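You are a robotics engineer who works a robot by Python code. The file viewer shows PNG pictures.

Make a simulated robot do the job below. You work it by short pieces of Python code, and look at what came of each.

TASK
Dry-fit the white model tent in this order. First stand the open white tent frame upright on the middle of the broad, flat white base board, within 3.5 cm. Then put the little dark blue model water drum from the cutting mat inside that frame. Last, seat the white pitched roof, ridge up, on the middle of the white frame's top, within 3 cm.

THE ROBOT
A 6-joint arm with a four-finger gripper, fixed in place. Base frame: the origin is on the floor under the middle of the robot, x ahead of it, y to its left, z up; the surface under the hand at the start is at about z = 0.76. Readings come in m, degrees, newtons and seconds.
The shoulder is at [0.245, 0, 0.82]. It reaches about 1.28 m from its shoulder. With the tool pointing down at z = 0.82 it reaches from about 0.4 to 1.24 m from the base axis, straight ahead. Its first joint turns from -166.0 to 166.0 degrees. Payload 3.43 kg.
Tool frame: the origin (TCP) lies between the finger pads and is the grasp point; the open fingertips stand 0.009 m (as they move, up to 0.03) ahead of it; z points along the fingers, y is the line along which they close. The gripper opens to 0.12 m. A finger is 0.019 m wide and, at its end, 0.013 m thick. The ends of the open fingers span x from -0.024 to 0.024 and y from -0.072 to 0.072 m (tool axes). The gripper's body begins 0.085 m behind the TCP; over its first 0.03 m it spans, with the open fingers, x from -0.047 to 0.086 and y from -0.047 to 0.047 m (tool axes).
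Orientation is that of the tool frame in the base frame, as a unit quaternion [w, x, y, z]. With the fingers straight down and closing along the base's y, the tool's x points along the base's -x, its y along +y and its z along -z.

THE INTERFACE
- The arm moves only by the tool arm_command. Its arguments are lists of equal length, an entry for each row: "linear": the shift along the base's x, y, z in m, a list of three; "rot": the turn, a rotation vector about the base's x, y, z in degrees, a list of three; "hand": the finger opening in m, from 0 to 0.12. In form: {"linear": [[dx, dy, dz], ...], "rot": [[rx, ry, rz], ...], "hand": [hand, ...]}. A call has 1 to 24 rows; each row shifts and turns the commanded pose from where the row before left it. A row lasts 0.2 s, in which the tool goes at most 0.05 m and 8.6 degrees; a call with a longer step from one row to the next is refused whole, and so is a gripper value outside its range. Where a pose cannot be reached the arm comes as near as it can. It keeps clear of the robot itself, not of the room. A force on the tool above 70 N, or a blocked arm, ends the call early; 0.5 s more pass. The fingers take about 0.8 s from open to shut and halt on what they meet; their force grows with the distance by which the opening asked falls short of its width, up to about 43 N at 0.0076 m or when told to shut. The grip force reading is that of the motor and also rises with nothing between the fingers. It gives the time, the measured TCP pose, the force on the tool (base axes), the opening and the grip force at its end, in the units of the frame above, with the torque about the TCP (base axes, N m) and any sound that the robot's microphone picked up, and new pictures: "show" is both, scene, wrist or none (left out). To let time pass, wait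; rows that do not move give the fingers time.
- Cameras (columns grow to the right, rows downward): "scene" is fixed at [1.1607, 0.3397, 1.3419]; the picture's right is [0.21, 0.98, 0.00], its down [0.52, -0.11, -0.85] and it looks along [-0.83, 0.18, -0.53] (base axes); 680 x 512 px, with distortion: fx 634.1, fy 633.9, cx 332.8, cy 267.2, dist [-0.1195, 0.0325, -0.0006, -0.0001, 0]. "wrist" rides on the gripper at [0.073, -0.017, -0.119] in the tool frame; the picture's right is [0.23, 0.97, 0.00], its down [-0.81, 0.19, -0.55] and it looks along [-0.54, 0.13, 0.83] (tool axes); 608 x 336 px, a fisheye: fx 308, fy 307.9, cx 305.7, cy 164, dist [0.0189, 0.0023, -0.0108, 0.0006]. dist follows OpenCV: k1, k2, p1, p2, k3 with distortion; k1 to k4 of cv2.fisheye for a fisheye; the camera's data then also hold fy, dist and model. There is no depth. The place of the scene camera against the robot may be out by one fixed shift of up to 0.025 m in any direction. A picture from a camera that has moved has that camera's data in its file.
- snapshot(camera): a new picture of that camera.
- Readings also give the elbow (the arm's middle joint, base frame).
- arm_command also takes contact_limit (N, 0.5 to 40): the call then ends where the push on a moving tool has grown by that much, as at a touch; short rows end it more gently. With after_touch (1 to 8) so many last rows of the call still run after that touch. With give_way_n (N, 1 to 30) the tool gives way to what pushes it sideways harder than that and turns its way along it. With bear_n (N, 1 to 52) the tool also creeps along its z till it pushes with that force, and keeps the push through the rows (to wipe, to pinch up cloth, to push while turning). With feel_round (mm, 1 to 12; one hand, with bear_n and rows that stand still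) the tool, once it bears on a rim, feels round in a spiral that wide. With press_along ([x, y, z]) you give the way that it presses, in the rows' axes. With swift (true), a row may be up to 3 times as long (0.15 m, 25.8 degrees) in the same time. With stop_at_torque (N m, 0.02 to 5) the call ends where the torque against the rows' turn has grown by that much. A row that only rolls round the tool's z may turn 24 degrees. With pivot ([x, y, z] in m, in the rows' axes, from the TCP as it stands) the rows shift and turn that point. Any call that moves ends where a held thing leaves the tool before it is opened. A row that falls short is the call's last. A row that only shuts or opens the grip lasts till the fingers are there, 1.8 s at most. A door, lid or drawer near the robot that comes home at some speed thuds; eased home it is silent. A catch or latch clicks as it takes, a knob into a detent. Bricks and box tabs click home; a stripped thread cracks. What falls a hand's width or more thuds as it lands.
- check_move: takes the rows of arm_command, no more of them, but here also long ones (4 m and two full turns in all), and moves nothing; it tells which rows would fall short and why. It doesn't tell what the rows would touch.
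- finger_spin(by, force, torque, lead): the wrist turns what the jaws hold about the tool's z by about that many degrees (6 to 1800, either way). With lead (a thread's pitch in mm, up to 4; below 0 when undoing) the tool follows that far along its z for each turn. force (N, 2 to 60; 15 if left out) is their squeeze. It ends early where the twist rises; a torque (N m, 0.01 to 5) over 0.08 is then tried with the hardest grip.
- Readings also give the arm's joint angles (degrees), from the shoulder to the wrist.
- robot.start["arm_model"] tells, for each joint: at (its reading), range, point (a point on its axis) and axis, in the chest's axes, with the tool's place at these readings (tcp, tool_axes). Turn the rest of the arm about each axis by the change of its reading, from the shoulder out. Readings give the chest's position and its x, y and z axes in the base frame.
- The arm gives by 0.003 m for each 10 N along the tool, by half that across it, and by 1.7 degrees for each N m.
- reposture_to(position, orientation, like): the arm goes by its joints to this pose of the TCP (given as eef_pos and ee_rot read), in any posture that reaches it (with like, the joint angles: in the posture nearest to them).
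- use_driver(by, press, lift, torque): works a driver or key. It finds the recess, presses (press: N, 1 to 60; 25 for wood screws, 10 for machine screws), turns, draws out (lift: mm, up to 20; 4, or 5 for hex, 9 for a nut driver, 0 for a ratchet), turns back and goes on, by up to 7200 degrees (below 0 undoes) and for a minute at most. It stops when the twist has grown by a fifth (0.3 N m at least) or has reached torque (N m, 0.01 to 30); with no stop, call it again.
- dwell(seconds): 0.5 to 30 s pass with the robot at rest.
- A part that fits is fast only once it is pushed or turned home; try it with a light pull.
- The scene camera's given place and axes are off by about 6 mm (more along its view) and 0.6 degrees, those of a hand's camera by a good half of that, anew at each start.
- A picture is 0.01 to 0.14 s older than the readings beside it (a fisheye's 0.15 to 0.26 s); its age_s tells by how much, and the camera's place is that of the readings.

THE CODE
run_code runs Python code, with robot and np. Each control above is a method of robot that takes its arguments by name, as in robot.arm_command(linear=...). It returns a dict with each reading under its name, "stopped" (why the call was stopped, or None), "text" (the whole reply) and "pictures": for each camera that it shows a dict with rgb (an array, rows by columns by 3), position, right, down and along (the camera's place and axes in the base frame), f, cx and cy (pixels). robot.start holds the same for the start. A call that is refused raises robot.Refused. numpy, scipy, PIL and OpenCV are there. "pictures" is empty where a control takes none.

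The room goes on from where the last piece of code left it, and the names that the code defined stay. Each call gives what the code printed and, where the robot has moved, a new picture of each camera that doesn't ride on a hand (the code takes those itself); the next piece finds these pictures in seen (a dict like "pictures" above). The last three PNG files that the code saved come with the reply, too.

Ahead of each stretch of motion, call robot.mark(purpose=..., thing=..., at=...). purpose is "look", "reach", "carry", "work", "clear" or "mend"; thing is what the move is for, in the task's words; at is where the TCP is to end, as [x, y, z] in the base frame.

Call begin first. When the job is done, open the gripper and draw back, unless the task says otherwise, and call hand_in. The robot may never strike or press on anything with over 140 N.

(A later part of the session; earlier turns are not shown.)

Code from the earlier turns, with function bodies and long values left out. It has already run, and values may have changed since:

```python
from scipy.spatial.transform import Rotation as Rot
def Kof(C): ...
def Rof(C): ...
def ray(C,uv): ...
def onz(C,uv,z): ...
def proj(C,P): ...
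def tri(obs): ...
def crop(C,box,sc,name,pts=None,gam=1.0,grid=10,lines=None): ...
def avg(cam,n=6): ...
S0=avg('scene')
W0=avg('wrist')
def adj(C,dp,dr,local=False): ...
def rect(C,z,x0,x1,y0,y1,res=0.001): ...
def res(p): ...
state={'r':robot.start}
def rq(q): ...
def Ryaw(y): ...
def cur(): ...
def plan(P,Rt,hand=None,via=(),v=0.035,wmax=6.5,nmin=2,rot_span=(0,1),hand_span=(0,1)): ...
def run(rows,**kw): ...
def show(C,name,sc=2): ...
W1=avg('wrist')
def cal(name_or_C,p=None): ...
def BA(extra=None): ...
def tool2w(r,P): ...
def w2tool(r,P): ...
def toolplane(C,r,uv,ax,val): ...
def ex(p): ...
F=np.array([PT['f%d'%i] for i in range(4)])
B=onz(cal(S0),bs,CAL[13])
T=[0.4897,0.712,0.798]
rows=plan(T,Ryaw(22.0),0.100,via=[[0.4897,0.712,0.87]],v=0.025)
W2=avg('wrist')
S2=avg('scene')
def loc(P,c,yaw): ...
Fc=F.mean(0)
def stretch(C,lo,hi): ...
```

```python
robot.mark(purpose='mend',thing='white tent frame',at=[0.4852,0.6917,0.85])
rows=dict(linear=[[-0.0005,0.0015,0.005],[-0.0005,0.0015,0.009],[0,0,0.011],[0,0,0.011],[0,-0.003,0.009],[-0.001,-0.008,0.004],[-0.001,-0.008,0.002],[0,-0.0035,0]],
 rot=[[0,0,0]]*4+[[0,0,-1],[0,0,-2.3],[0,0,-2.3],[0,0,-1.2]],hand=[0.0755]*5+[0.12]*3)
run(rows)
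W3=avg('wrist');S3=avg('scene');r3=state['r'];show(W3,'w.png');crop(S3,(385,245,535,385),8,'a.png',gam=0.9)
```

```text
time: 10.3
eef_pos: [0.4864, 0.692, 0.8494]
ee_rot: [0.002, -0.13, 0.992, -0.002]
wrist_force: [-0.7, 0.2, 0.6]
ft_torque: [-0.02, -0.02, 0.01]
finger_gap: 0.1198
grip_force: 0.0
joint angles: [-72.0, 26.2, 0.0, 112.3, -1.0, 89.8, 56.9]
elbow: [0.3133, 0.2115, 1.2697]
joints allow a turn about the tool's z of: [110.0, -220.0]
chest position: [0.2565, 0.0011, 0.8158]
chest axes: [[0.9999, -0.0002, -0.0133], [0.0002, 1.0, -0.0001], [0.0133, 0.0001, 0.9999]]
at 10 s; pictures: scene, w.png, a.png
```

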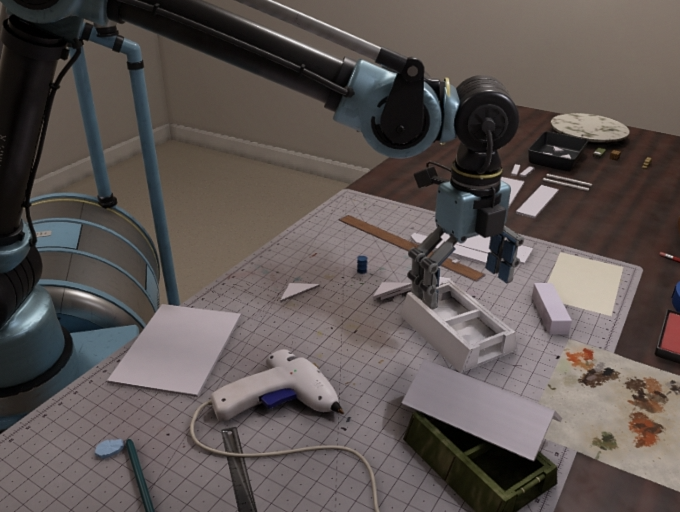

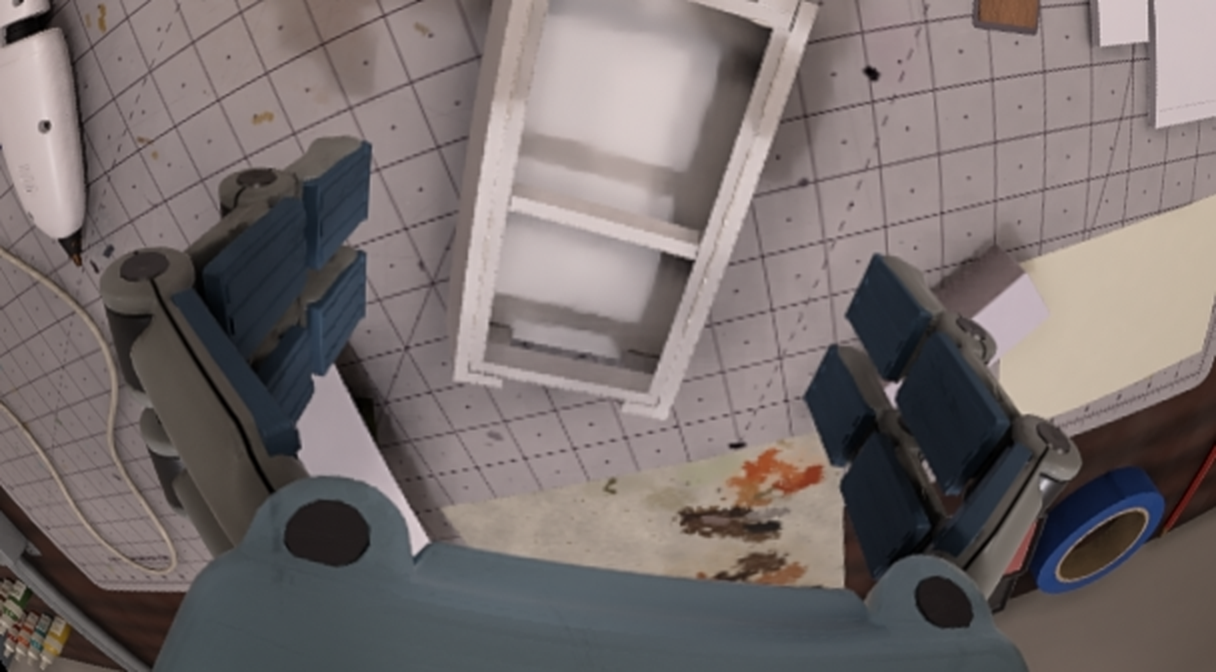

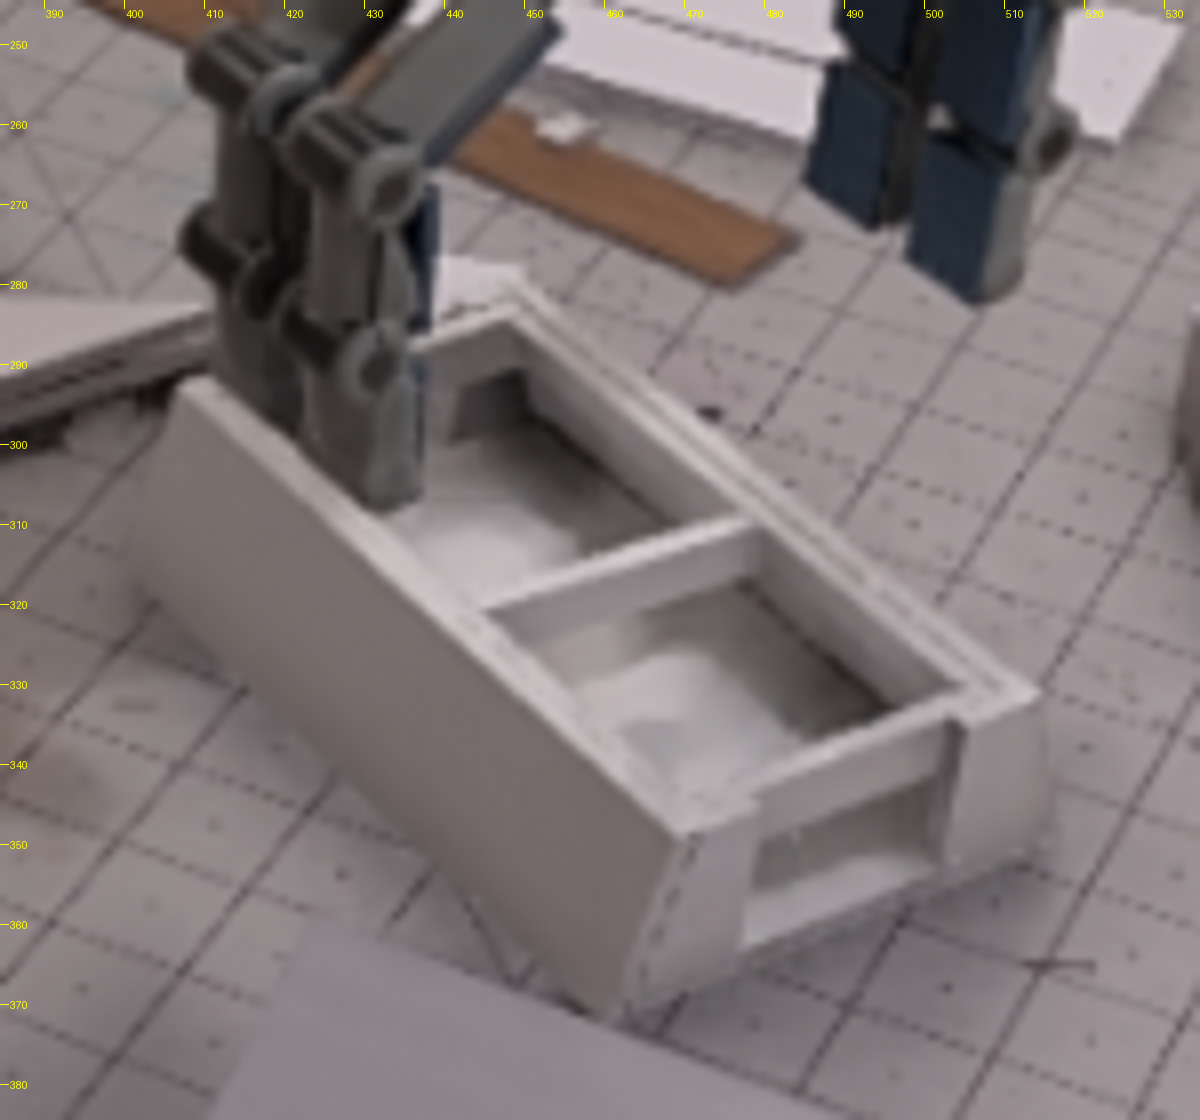

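```python
crop(W3,(210,0,430,225),5,'a.png',gam=1.2)
a=onz(cal(S3),[(406.5,292.5),(449,279),(514.7,331),(469.3,349)],0.7992);print(a,a.mean(0))
b=onz(cal(W3),[(409,1.5),(333,210),(227,190.5)],0.7992);print(b,(b[0]+b[2])/2,np.degrees(np.arctan2(*(b[1]-b[0])[1::-1])))
print(w2tool(r3,b),w2tool(r3,a))
```

```text
[[0.424  0.6321 0.7992]
 [0.4045 0.7079 0.7992]
 [0.5482 0.748  0.7992]
 [0.569  0.6711 0.7992]] [0.4864 0.6898 0.7992]
[[0.4038 0.7122 0.7992]
 [0.5506 0.7507 0.7992]
 [0.571  0.6738 0.7992]] [0.4874 0.693  0.7992] 14.683827481128466
[[ 0.0748  0.041   0.0498]
 [-0.077   0.0404  0.0503]
 [-0.0769 -0.0392  0.0506]] [[ 0.0759 -0.0416  0.0501]
 [ 0.0752  0.0367  0.0498]
 [-0.074   0.0384  0.0503]
 [-0.0742 -0.0412  0.0506]]
at 10 s; pictures: a.png
```

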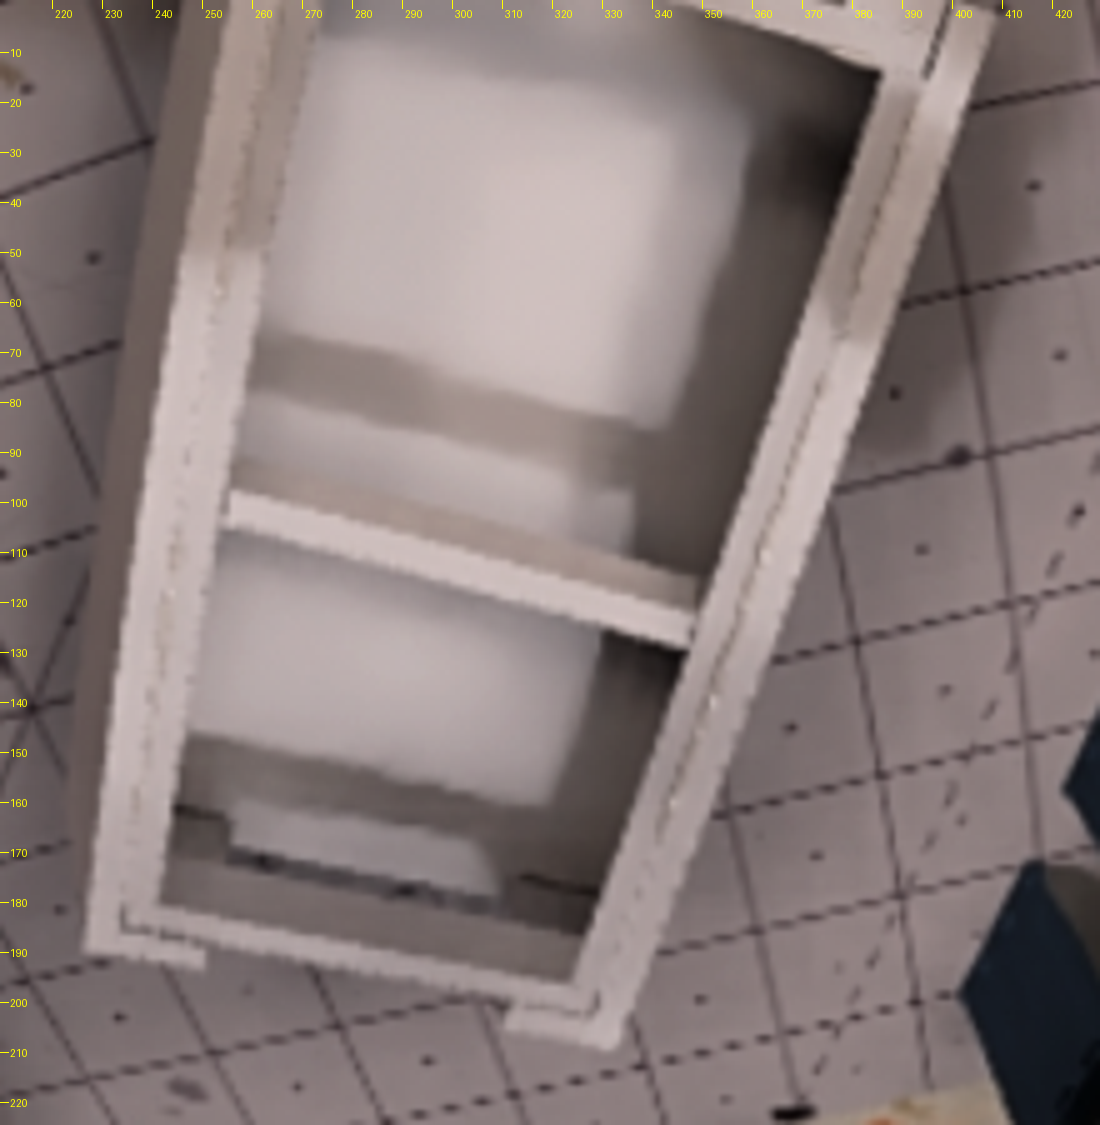

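```python
T=[0.4865,0.6915,0.795]
robot.mark(purpose='reach',thing='white tent frame',at=T)
rows=plan(T,None,0.12,v=0.02)
r=run(rows,contact_limit=5)
W4=avg('wrist',3);show(W4,'w.png')
```

```text
time: 12.9
eef_pos: [0.4859, 0.6921, 0.7954]
ee_rot: [0.001, -0.132, 0.991, 0.001]
wrist_force: [-0.8, 0.3, 0.0]
ft_torque: [0.02, 0.03, 0.0]
finger_gap: 0.1198
grip_force: 0.0
joint angles: [-71.9, 28.8, 0.0, 118.7, -0.8, 89.7, 56.7]
elbow: [0.3193, 0.2307, 1.2558]
joints allow a turn about the tool's z of: [110.0, -220.0]
chest position: [0.2564, 0.0011, 0.8158]
chest axes: [[0.9999, -0.0002, -0.0132], [0.0002, 1.0, -0.0001], [0.0132, 0.0001, 0.9999]]
at 13 s; pictures: scene, w.png
```

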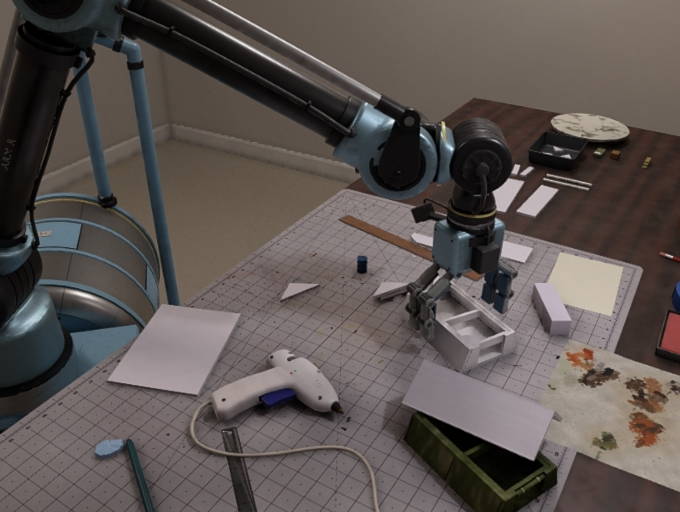

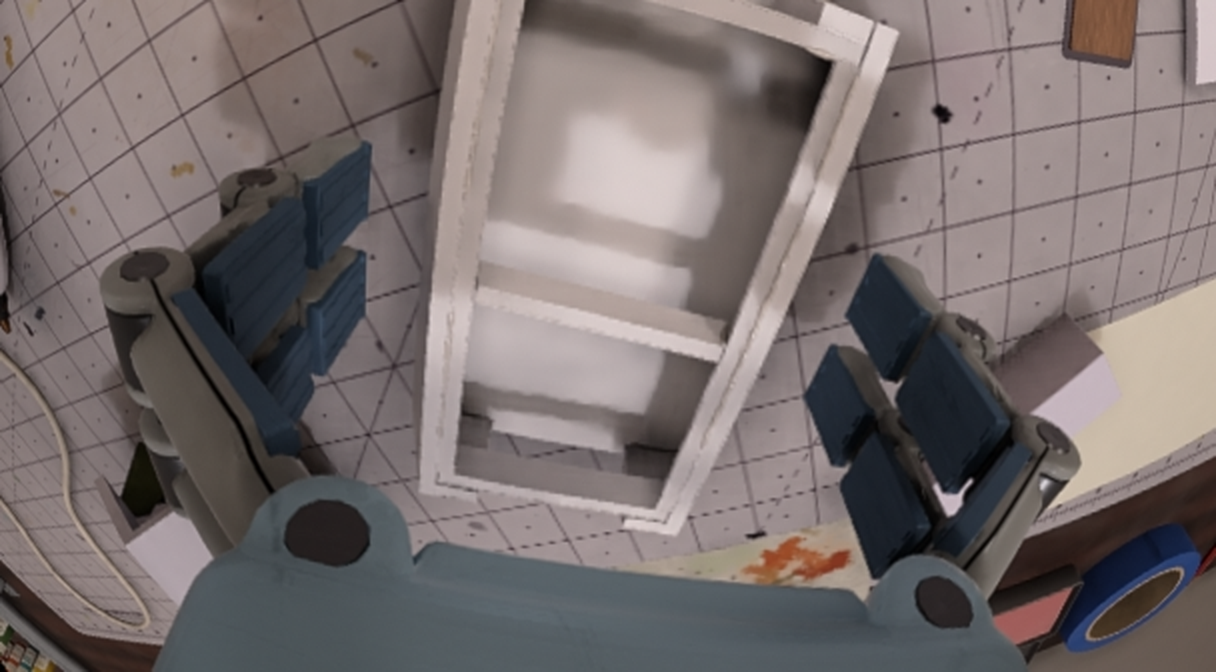

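```python
r4=state['r']
def grip(h): return run(dict(linear=[[0,0,0]],rot=[[0,0,0]],hand=[h]))
r=grip(0.095)
W5=avg('wrist',3);show(W5,'w.png')
```

```text
time: 13.4
eef_pos: [0.4855, 0.6908, 0.7948]
ee_rot: [0.001, -0.132, 0.991, 0.001]
wrist_force: [-0.7, 0.9, 0.3]
mean force: [0.19, -0.19, 0.34]
ft_torque: [0.0, 0.0, -0.03]
finger_gap: 0.0949
grip_force: 0.1
joint angles: [-71.9, 28.7, 0.0, 118.7, -0.8, 89.7, 56.7]
elbow: [0.3186, 0.2292, 1.2567]
joints allow a turn about the tool's z of: [110.0, -220.0]
chest position: [0.2565, 0.0011, 0.8157]
chest axes: [[0.9999, -0.0002, -0.0133], [0.0002, 1.0, -0.0001], [0.0133, 0.0001, 0.9999]]
at 13 s; pictures: scene, w.png
```

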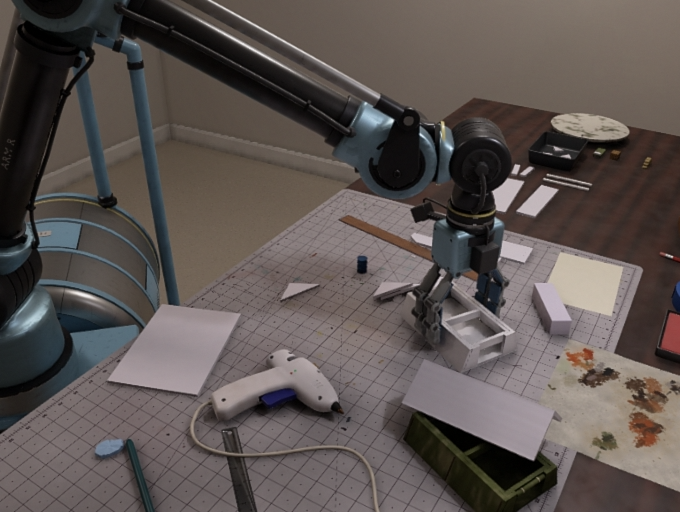

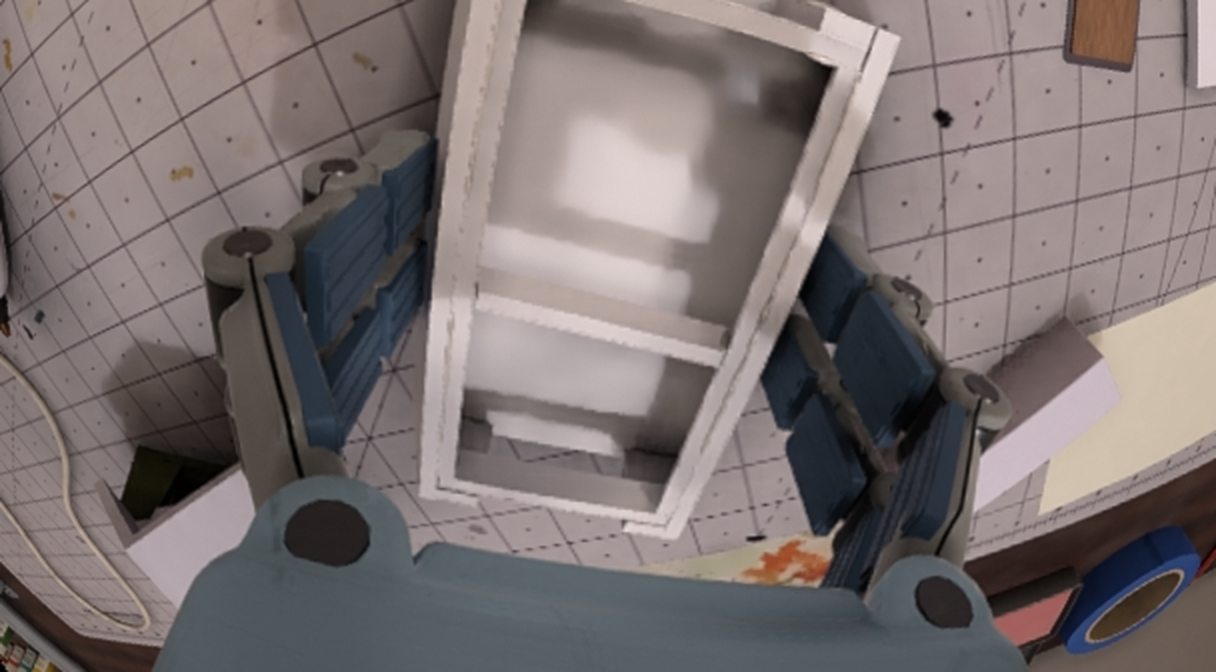

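```python
r=grip(0.086)
W6=avg('wrist',3);S6=avg('scene',3);r6=r;show(W6,'w.png');crop(S6,(385,245,535,385),6,'a.png',gam=0.9)
```

```text
time: 14.2
eef_pos: [0.485, 0.692, 0.7974]
ee_rot: [0.0, -0.132, 0.991, 0.0]
wrist_force: [0.8, -0.5, 1.4]
mean force: [-0.38, -0.01, 1.67]
ft_torque: [0.02, -0.08, 0.01]
finger_gap: 0.091
grip_force: 24.8
joint angles: [-71.9, 28.7, 0.0, 118.5, -0.7, 89.7, 56.7]
elbow: [0.3204, 0.2276, 1.2574]
joints allow a turn about the tool's z of: [110.0, -220.0]
chest position: [0.2564, 0.0011, 0.8158]
chest axes: [[0.9999, -0.0002, -0.0132], [0.0002, 1.0, 0.0], [0.0132, 0.0, 0.9999]]
at 14 s; pictures: scene, w.png, a.png
```

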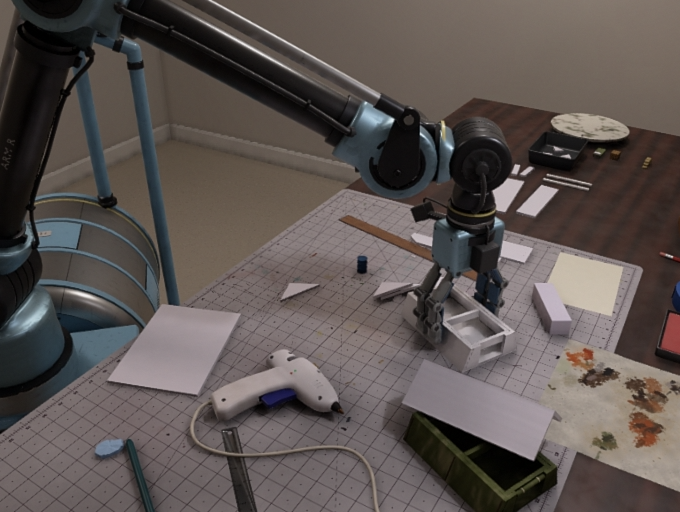

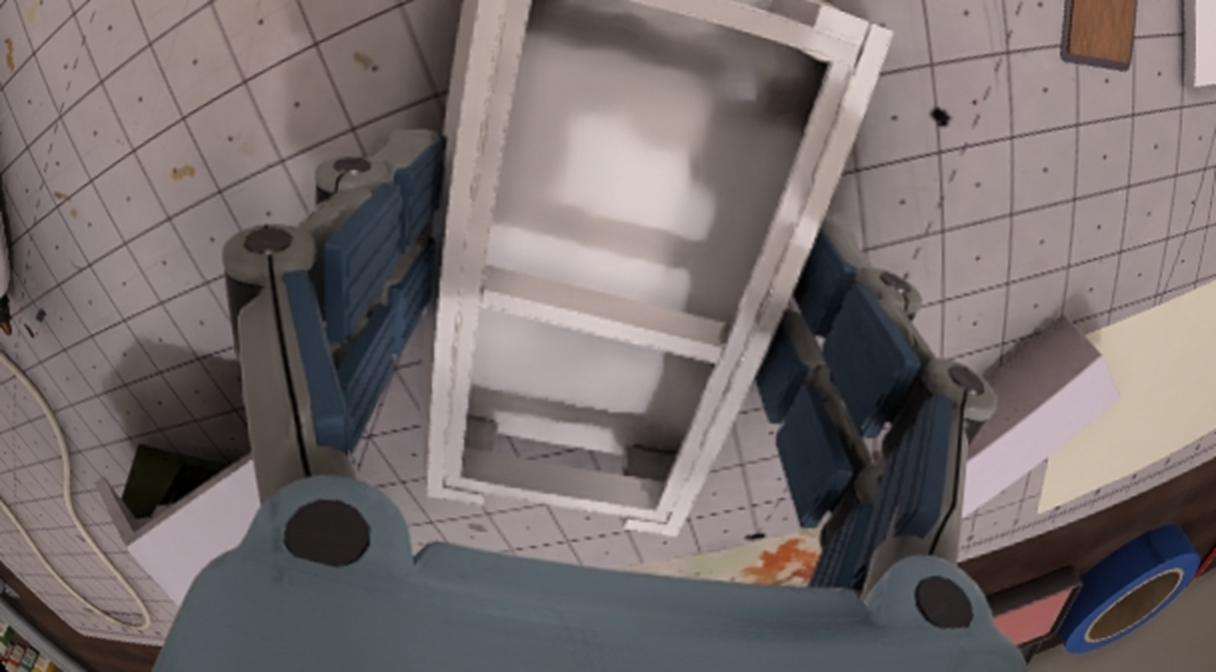

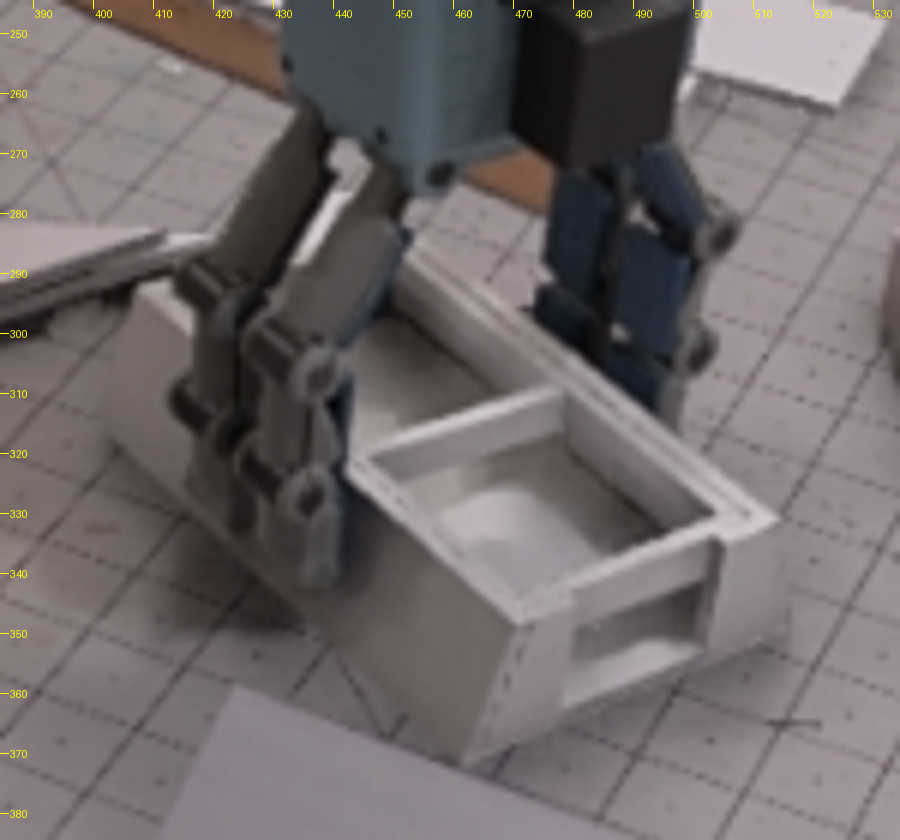

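```python
robot.mark(purpose='carry',thing='white tent frame',at=[0.4285,0.291,0.8025])
r=run(plan([0.483,0.680,0.850],None,None,via=[[0.485,0.692,0.835]],v=0.02))
W7=avg('wrist',3);r7=r;show(W7,'w.png')
```

```text
time: 15.4
eef_pos: [0.4843, 0.6794, 0.8496]
ee_rot: [0.0, -0.132, 0.991, 0.001]
wrist_force: [-0.2, 0.0, 0.1]
ft_torque: [0.01, 0.06, -0.01]
finger_gap: 0.091
grip_force: 24.0
joint angles: [-71.7, 24.8, 0.0, 113.2, -0.6, 89.7, 56.4]
elbow: [0.3126, 0.1977, 1.2722]
joints allow a turn about the tool's z of: [110.0, -220.0]
chest position: [0.2565, 0.0011, 0.8158]
chest axes: [[0.9999, -0.0002, -0.0133], [0.0002, 1.0, -0.0001], [0.0133, 0.0001, 0.9999]]
at 15 s; pictures: scene, w.png
```

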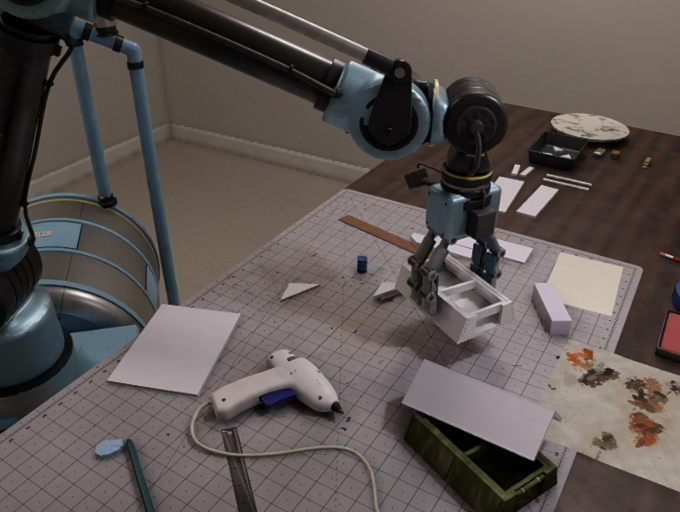

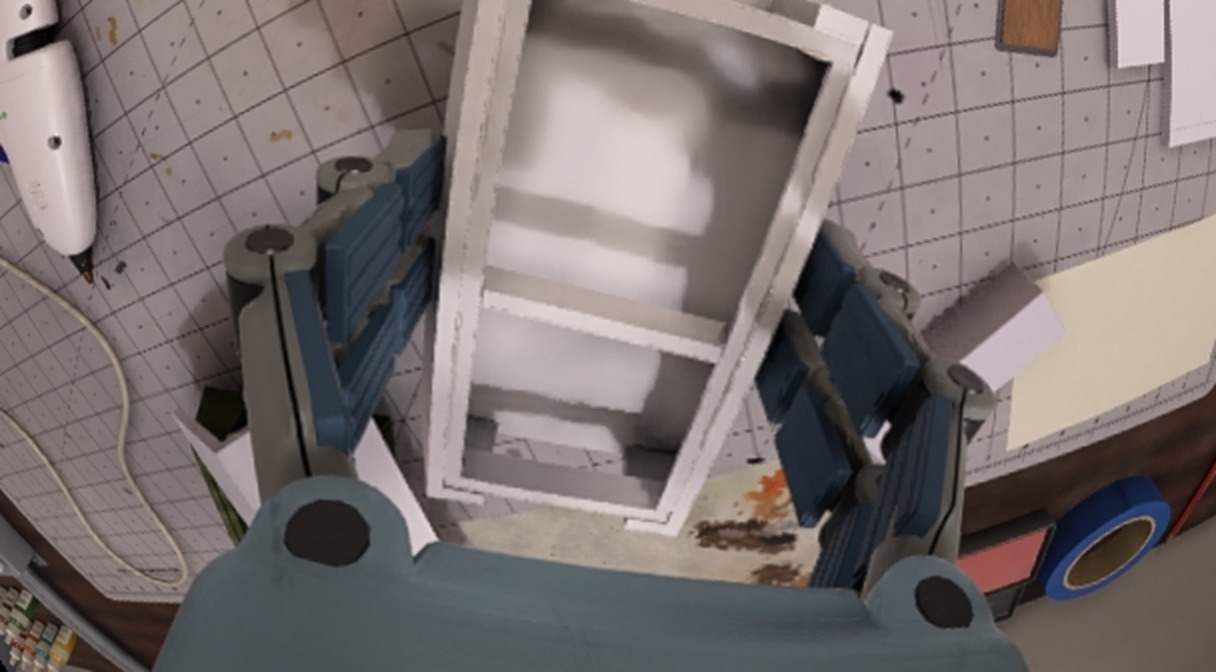

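```python
rows=plan([0.428,0.2915,0.828],Ryaw(-24.3),None,via=[[0.47,0.60,0.90],[0.428,0.2915,0.90]],v=0.035,rot_span=(0.05,0.85))
c=robot.check_move(**rows)['text'];print(c,len(rows['hand']))
if 'every row' in c:
    r=run(rows)
    W8=avg('wrist',3);S8=avg('scene',4);r8=r;show(W8,'w.png');crop(S8,(85,250,265,410),6,'a.png')
```

```text
every row is in reach 16
time: 19.0
eef_pos: [0.4291, 0.2916, 0.8264]
ee_rot: [0.0, 0.209, 0.978, 0.0]
wrist_force: [-1.0, -0.1, 0.1]
ft_torque: [0.03, 0.02, 0.05]
finger_gap: 0.091
grip_force: 24.5
joint angles: [-59.9, -16.9, 0.0, 120.1, -0.6, 89.6, 84.1]
elbow: [0.172, -0.1277, 1.2965]
joints allow a turn about the tool's z of: [90.0, -250.0]
chest position: [0.2564, 0.0011, 0.8158]
chest axes: [[0.9999, -0.0001, -0.0132], [0.0001, 1.0, 0.0], [0.0132, 0.0, 0.9999]]
at 19 s; pictures: scene, w.png, a.png
```

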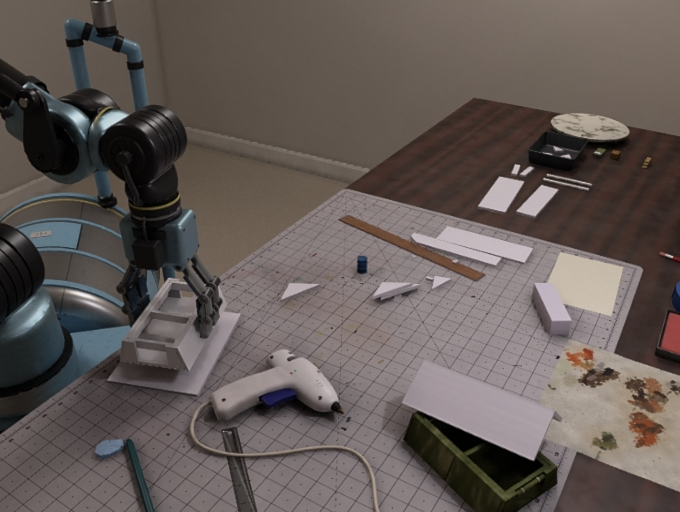

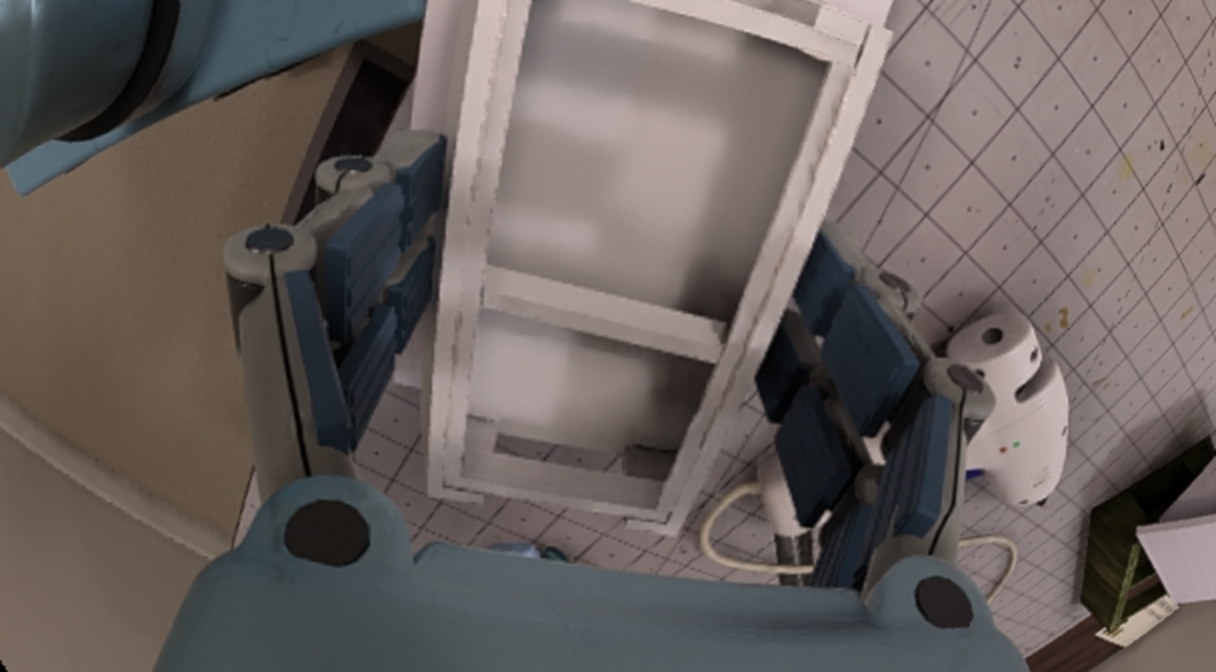

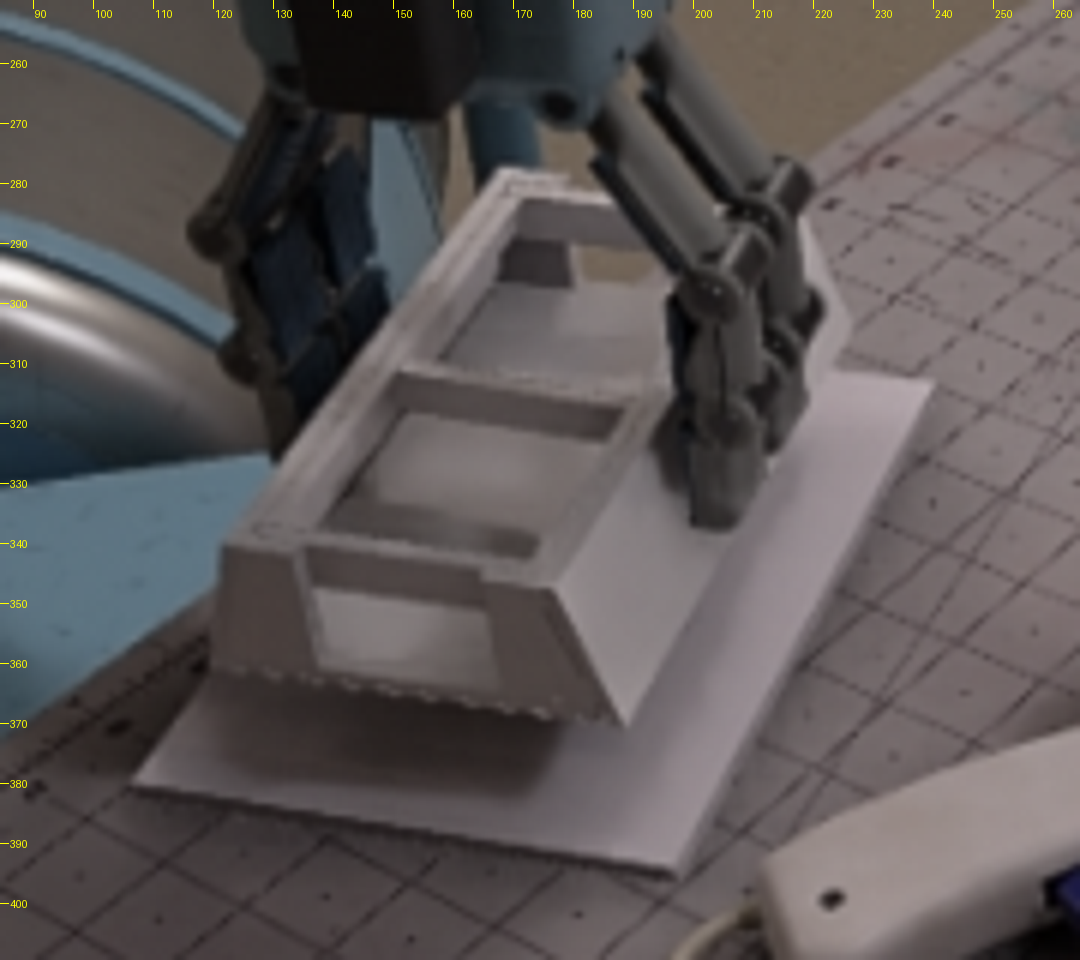

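```python
a=onz(cal(S8),[(167.5,277.3),(121.5,340),(176.5,347.5)],0.8282);print(a,(a[0]+a[2])/2,B.mean(0))
r=run(plan([0.4285,0.2915,0.799],None,None,v=0.008),contact_limit=3)
W9=avg('wrist',3);S9=avg('scene',4);r9=r;show(W9,'w.png');crop(S9,(85,250,265,410),6,'a.png')
```

```text
[[0.3448 0.2865 0.8282]
 [0.4821 0.2259 0.8282]
 [0.5132 0.2959 0.8282]] [0.429  0.2912 0.8282] [0.4295 0.291  0.7673]
time: 20.9
eef_pos: [0.4277, 0.2918, 0.801]
ee_rot: [0.0, 0.209, 0.978, 0.0]
wrist_force: [-0.3, 0.0, 0.0]
ft_torque: [0.02, -0.02, 0.01]
finger_gap: 0.091
grip_force: 24.2
joint angles: [-59.9, -14.7, 0.0, 124.8, -0.6, 89.6, 84.1]
elbow: [0.1823, -0.1096, 1.3051]
joints allow a turn about the tool's z of: [90.0, -250.0]
chest position: [0.2564, 0.0011, 0.8158]
chest axes: [[0.9999, -0.0001, -0.0132], [0.0001, 1.0, 0.0], [0.0132, 0.0, 0.9999]]
stopped in row 5: the force on the tool changed by as much as was asked; the commanded pose now lies on the row's line, as far along as the tool got
at 21 s; pictures: scene, w.png, a.png
```

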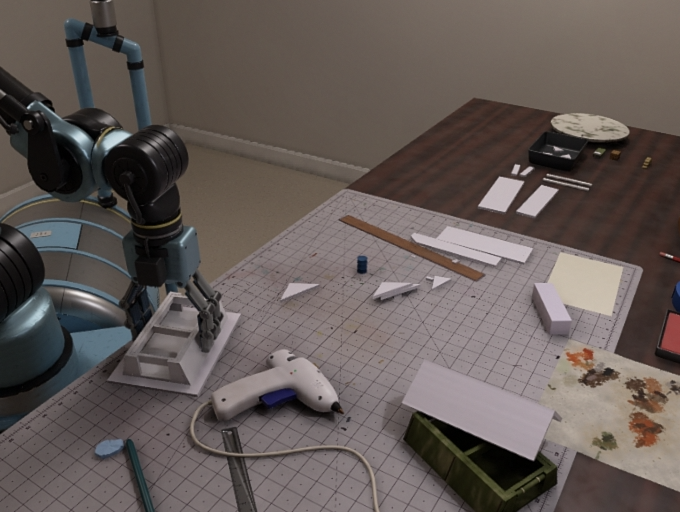

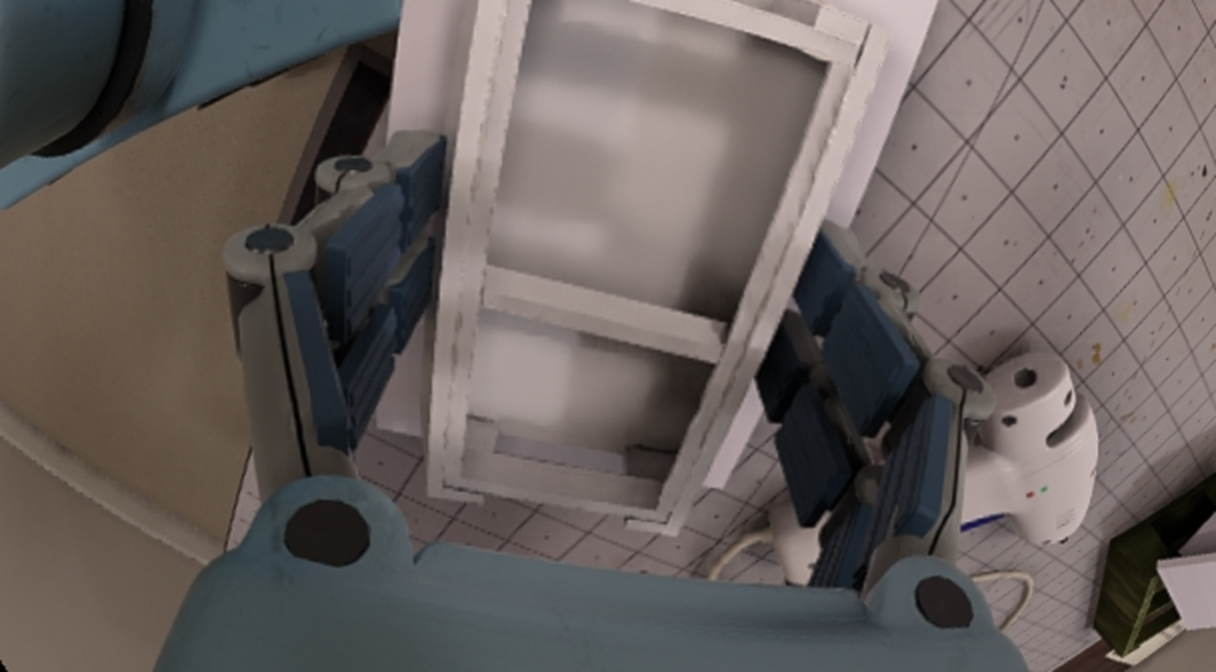

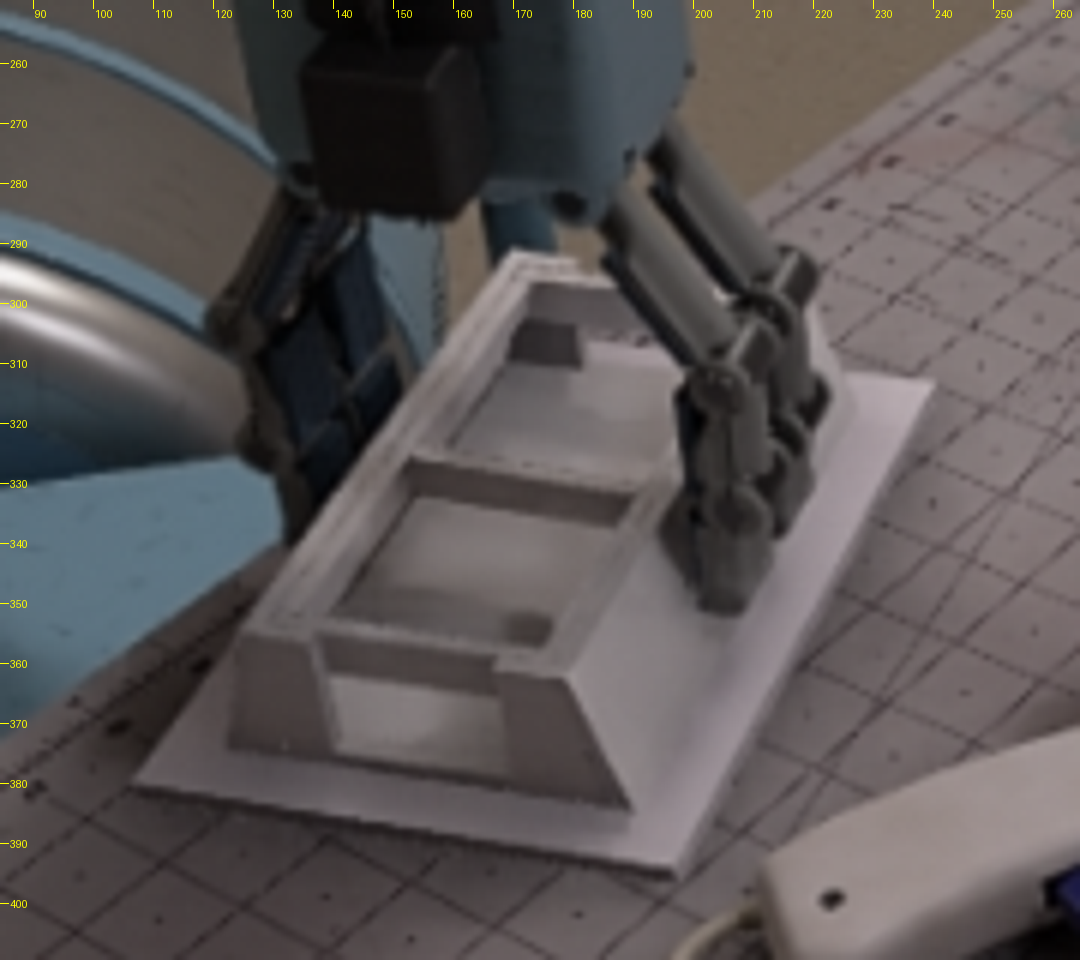

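```python
robot.mark(purpose='clear',thing='white tent frame',at=[0.4277,0.2918,0.85])
r=run(dict(linear=[[0,0,0],[0,0,0.006],[0,0,0.013],[0,0,0.017],[0,0,0.013]],rot=[[0,0,0]]*5,hand=[0.116]*5))
if r['stopped'] is None and abs(r['wrist_force'][2])<3:
    robot.mark(purpose='reach',thing='dark blue model water drum',at=[0.294,0.5985,0.806])
    rows=plan([0.294,0.5985,0.855],Ryaw(-24.3),None,via=[[0.42,0.31,0.91],[0.294,0.5985,0.93]],v=0.042)
    rows['hand']=[0.116]*3+[0.05]*(len(rows['hand'])-3)
    c=robot.check_move(**rows)['text'];print(c)
    if 'every row' in c: r=run(rows)
W10=avg('wrist',4);S10=avg('scene',6);r10=r;show(W10,'w.png');crop(S10,(85,270,265,410),6,'a.png');crop(S10,(300,150,430,300),7,'b.png')
```

```text
time: 22.9
eef_pos: [0.4267, 0.2918, 0.8507]
ee_rot: [0.0, 0.209, 0.978, 0.0]
wrist_force: [0.5, -0.3, 0.3]
ft_torque: [0.01, -0.03, -0.03]
finger_gap: 0.1165
grip_force: 0.1
joint angles: [-60.1, -19.0, 0.0, 115.8, -0.6, 89.6, 84.3]
elbow: [0.1637, -0.1388, 1.2919]
joints allow a turn about the tool's z of: [90.0, -250.0]
chest position: [0.2564, 0.0011, 0.8158]
chest axes: [[0.9999, -0.0001, -0.0132], [0.0001, 1.0, 0.0], [0.0132, 0.0, 0.9999]]
every row is in reach
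time: 25.9
eef_pos: [0.2929, 0.5986, 0.8555]
ee_rot: [0.002, 0.211, 0.977, -0.001]
wrist_force: [-0.3, -0.2, 0.4]
ft_torque: [0.03, 0.03, 0.0]
finger_gap: 0.0505
grip_force: 0.1
joint angles: [-86.9, 12.5, 0.0, 117.5, -1.0, 90.1, 111.2]
elbow: [0.2532, 0.1063, 1.3045]
joints allow a turn about the tool's z of: [60.0, -280.0]
chest position: [0.2564, 0.0011, 0.8158]
chest axes: [[0.9999, -0.0001, -0.0132], [0.0001, 1.0, -0.0001], [0.0132, 0.0001, 0.9999]]
at 26 s; pictures: scene, w.png, a.png, b.png
```

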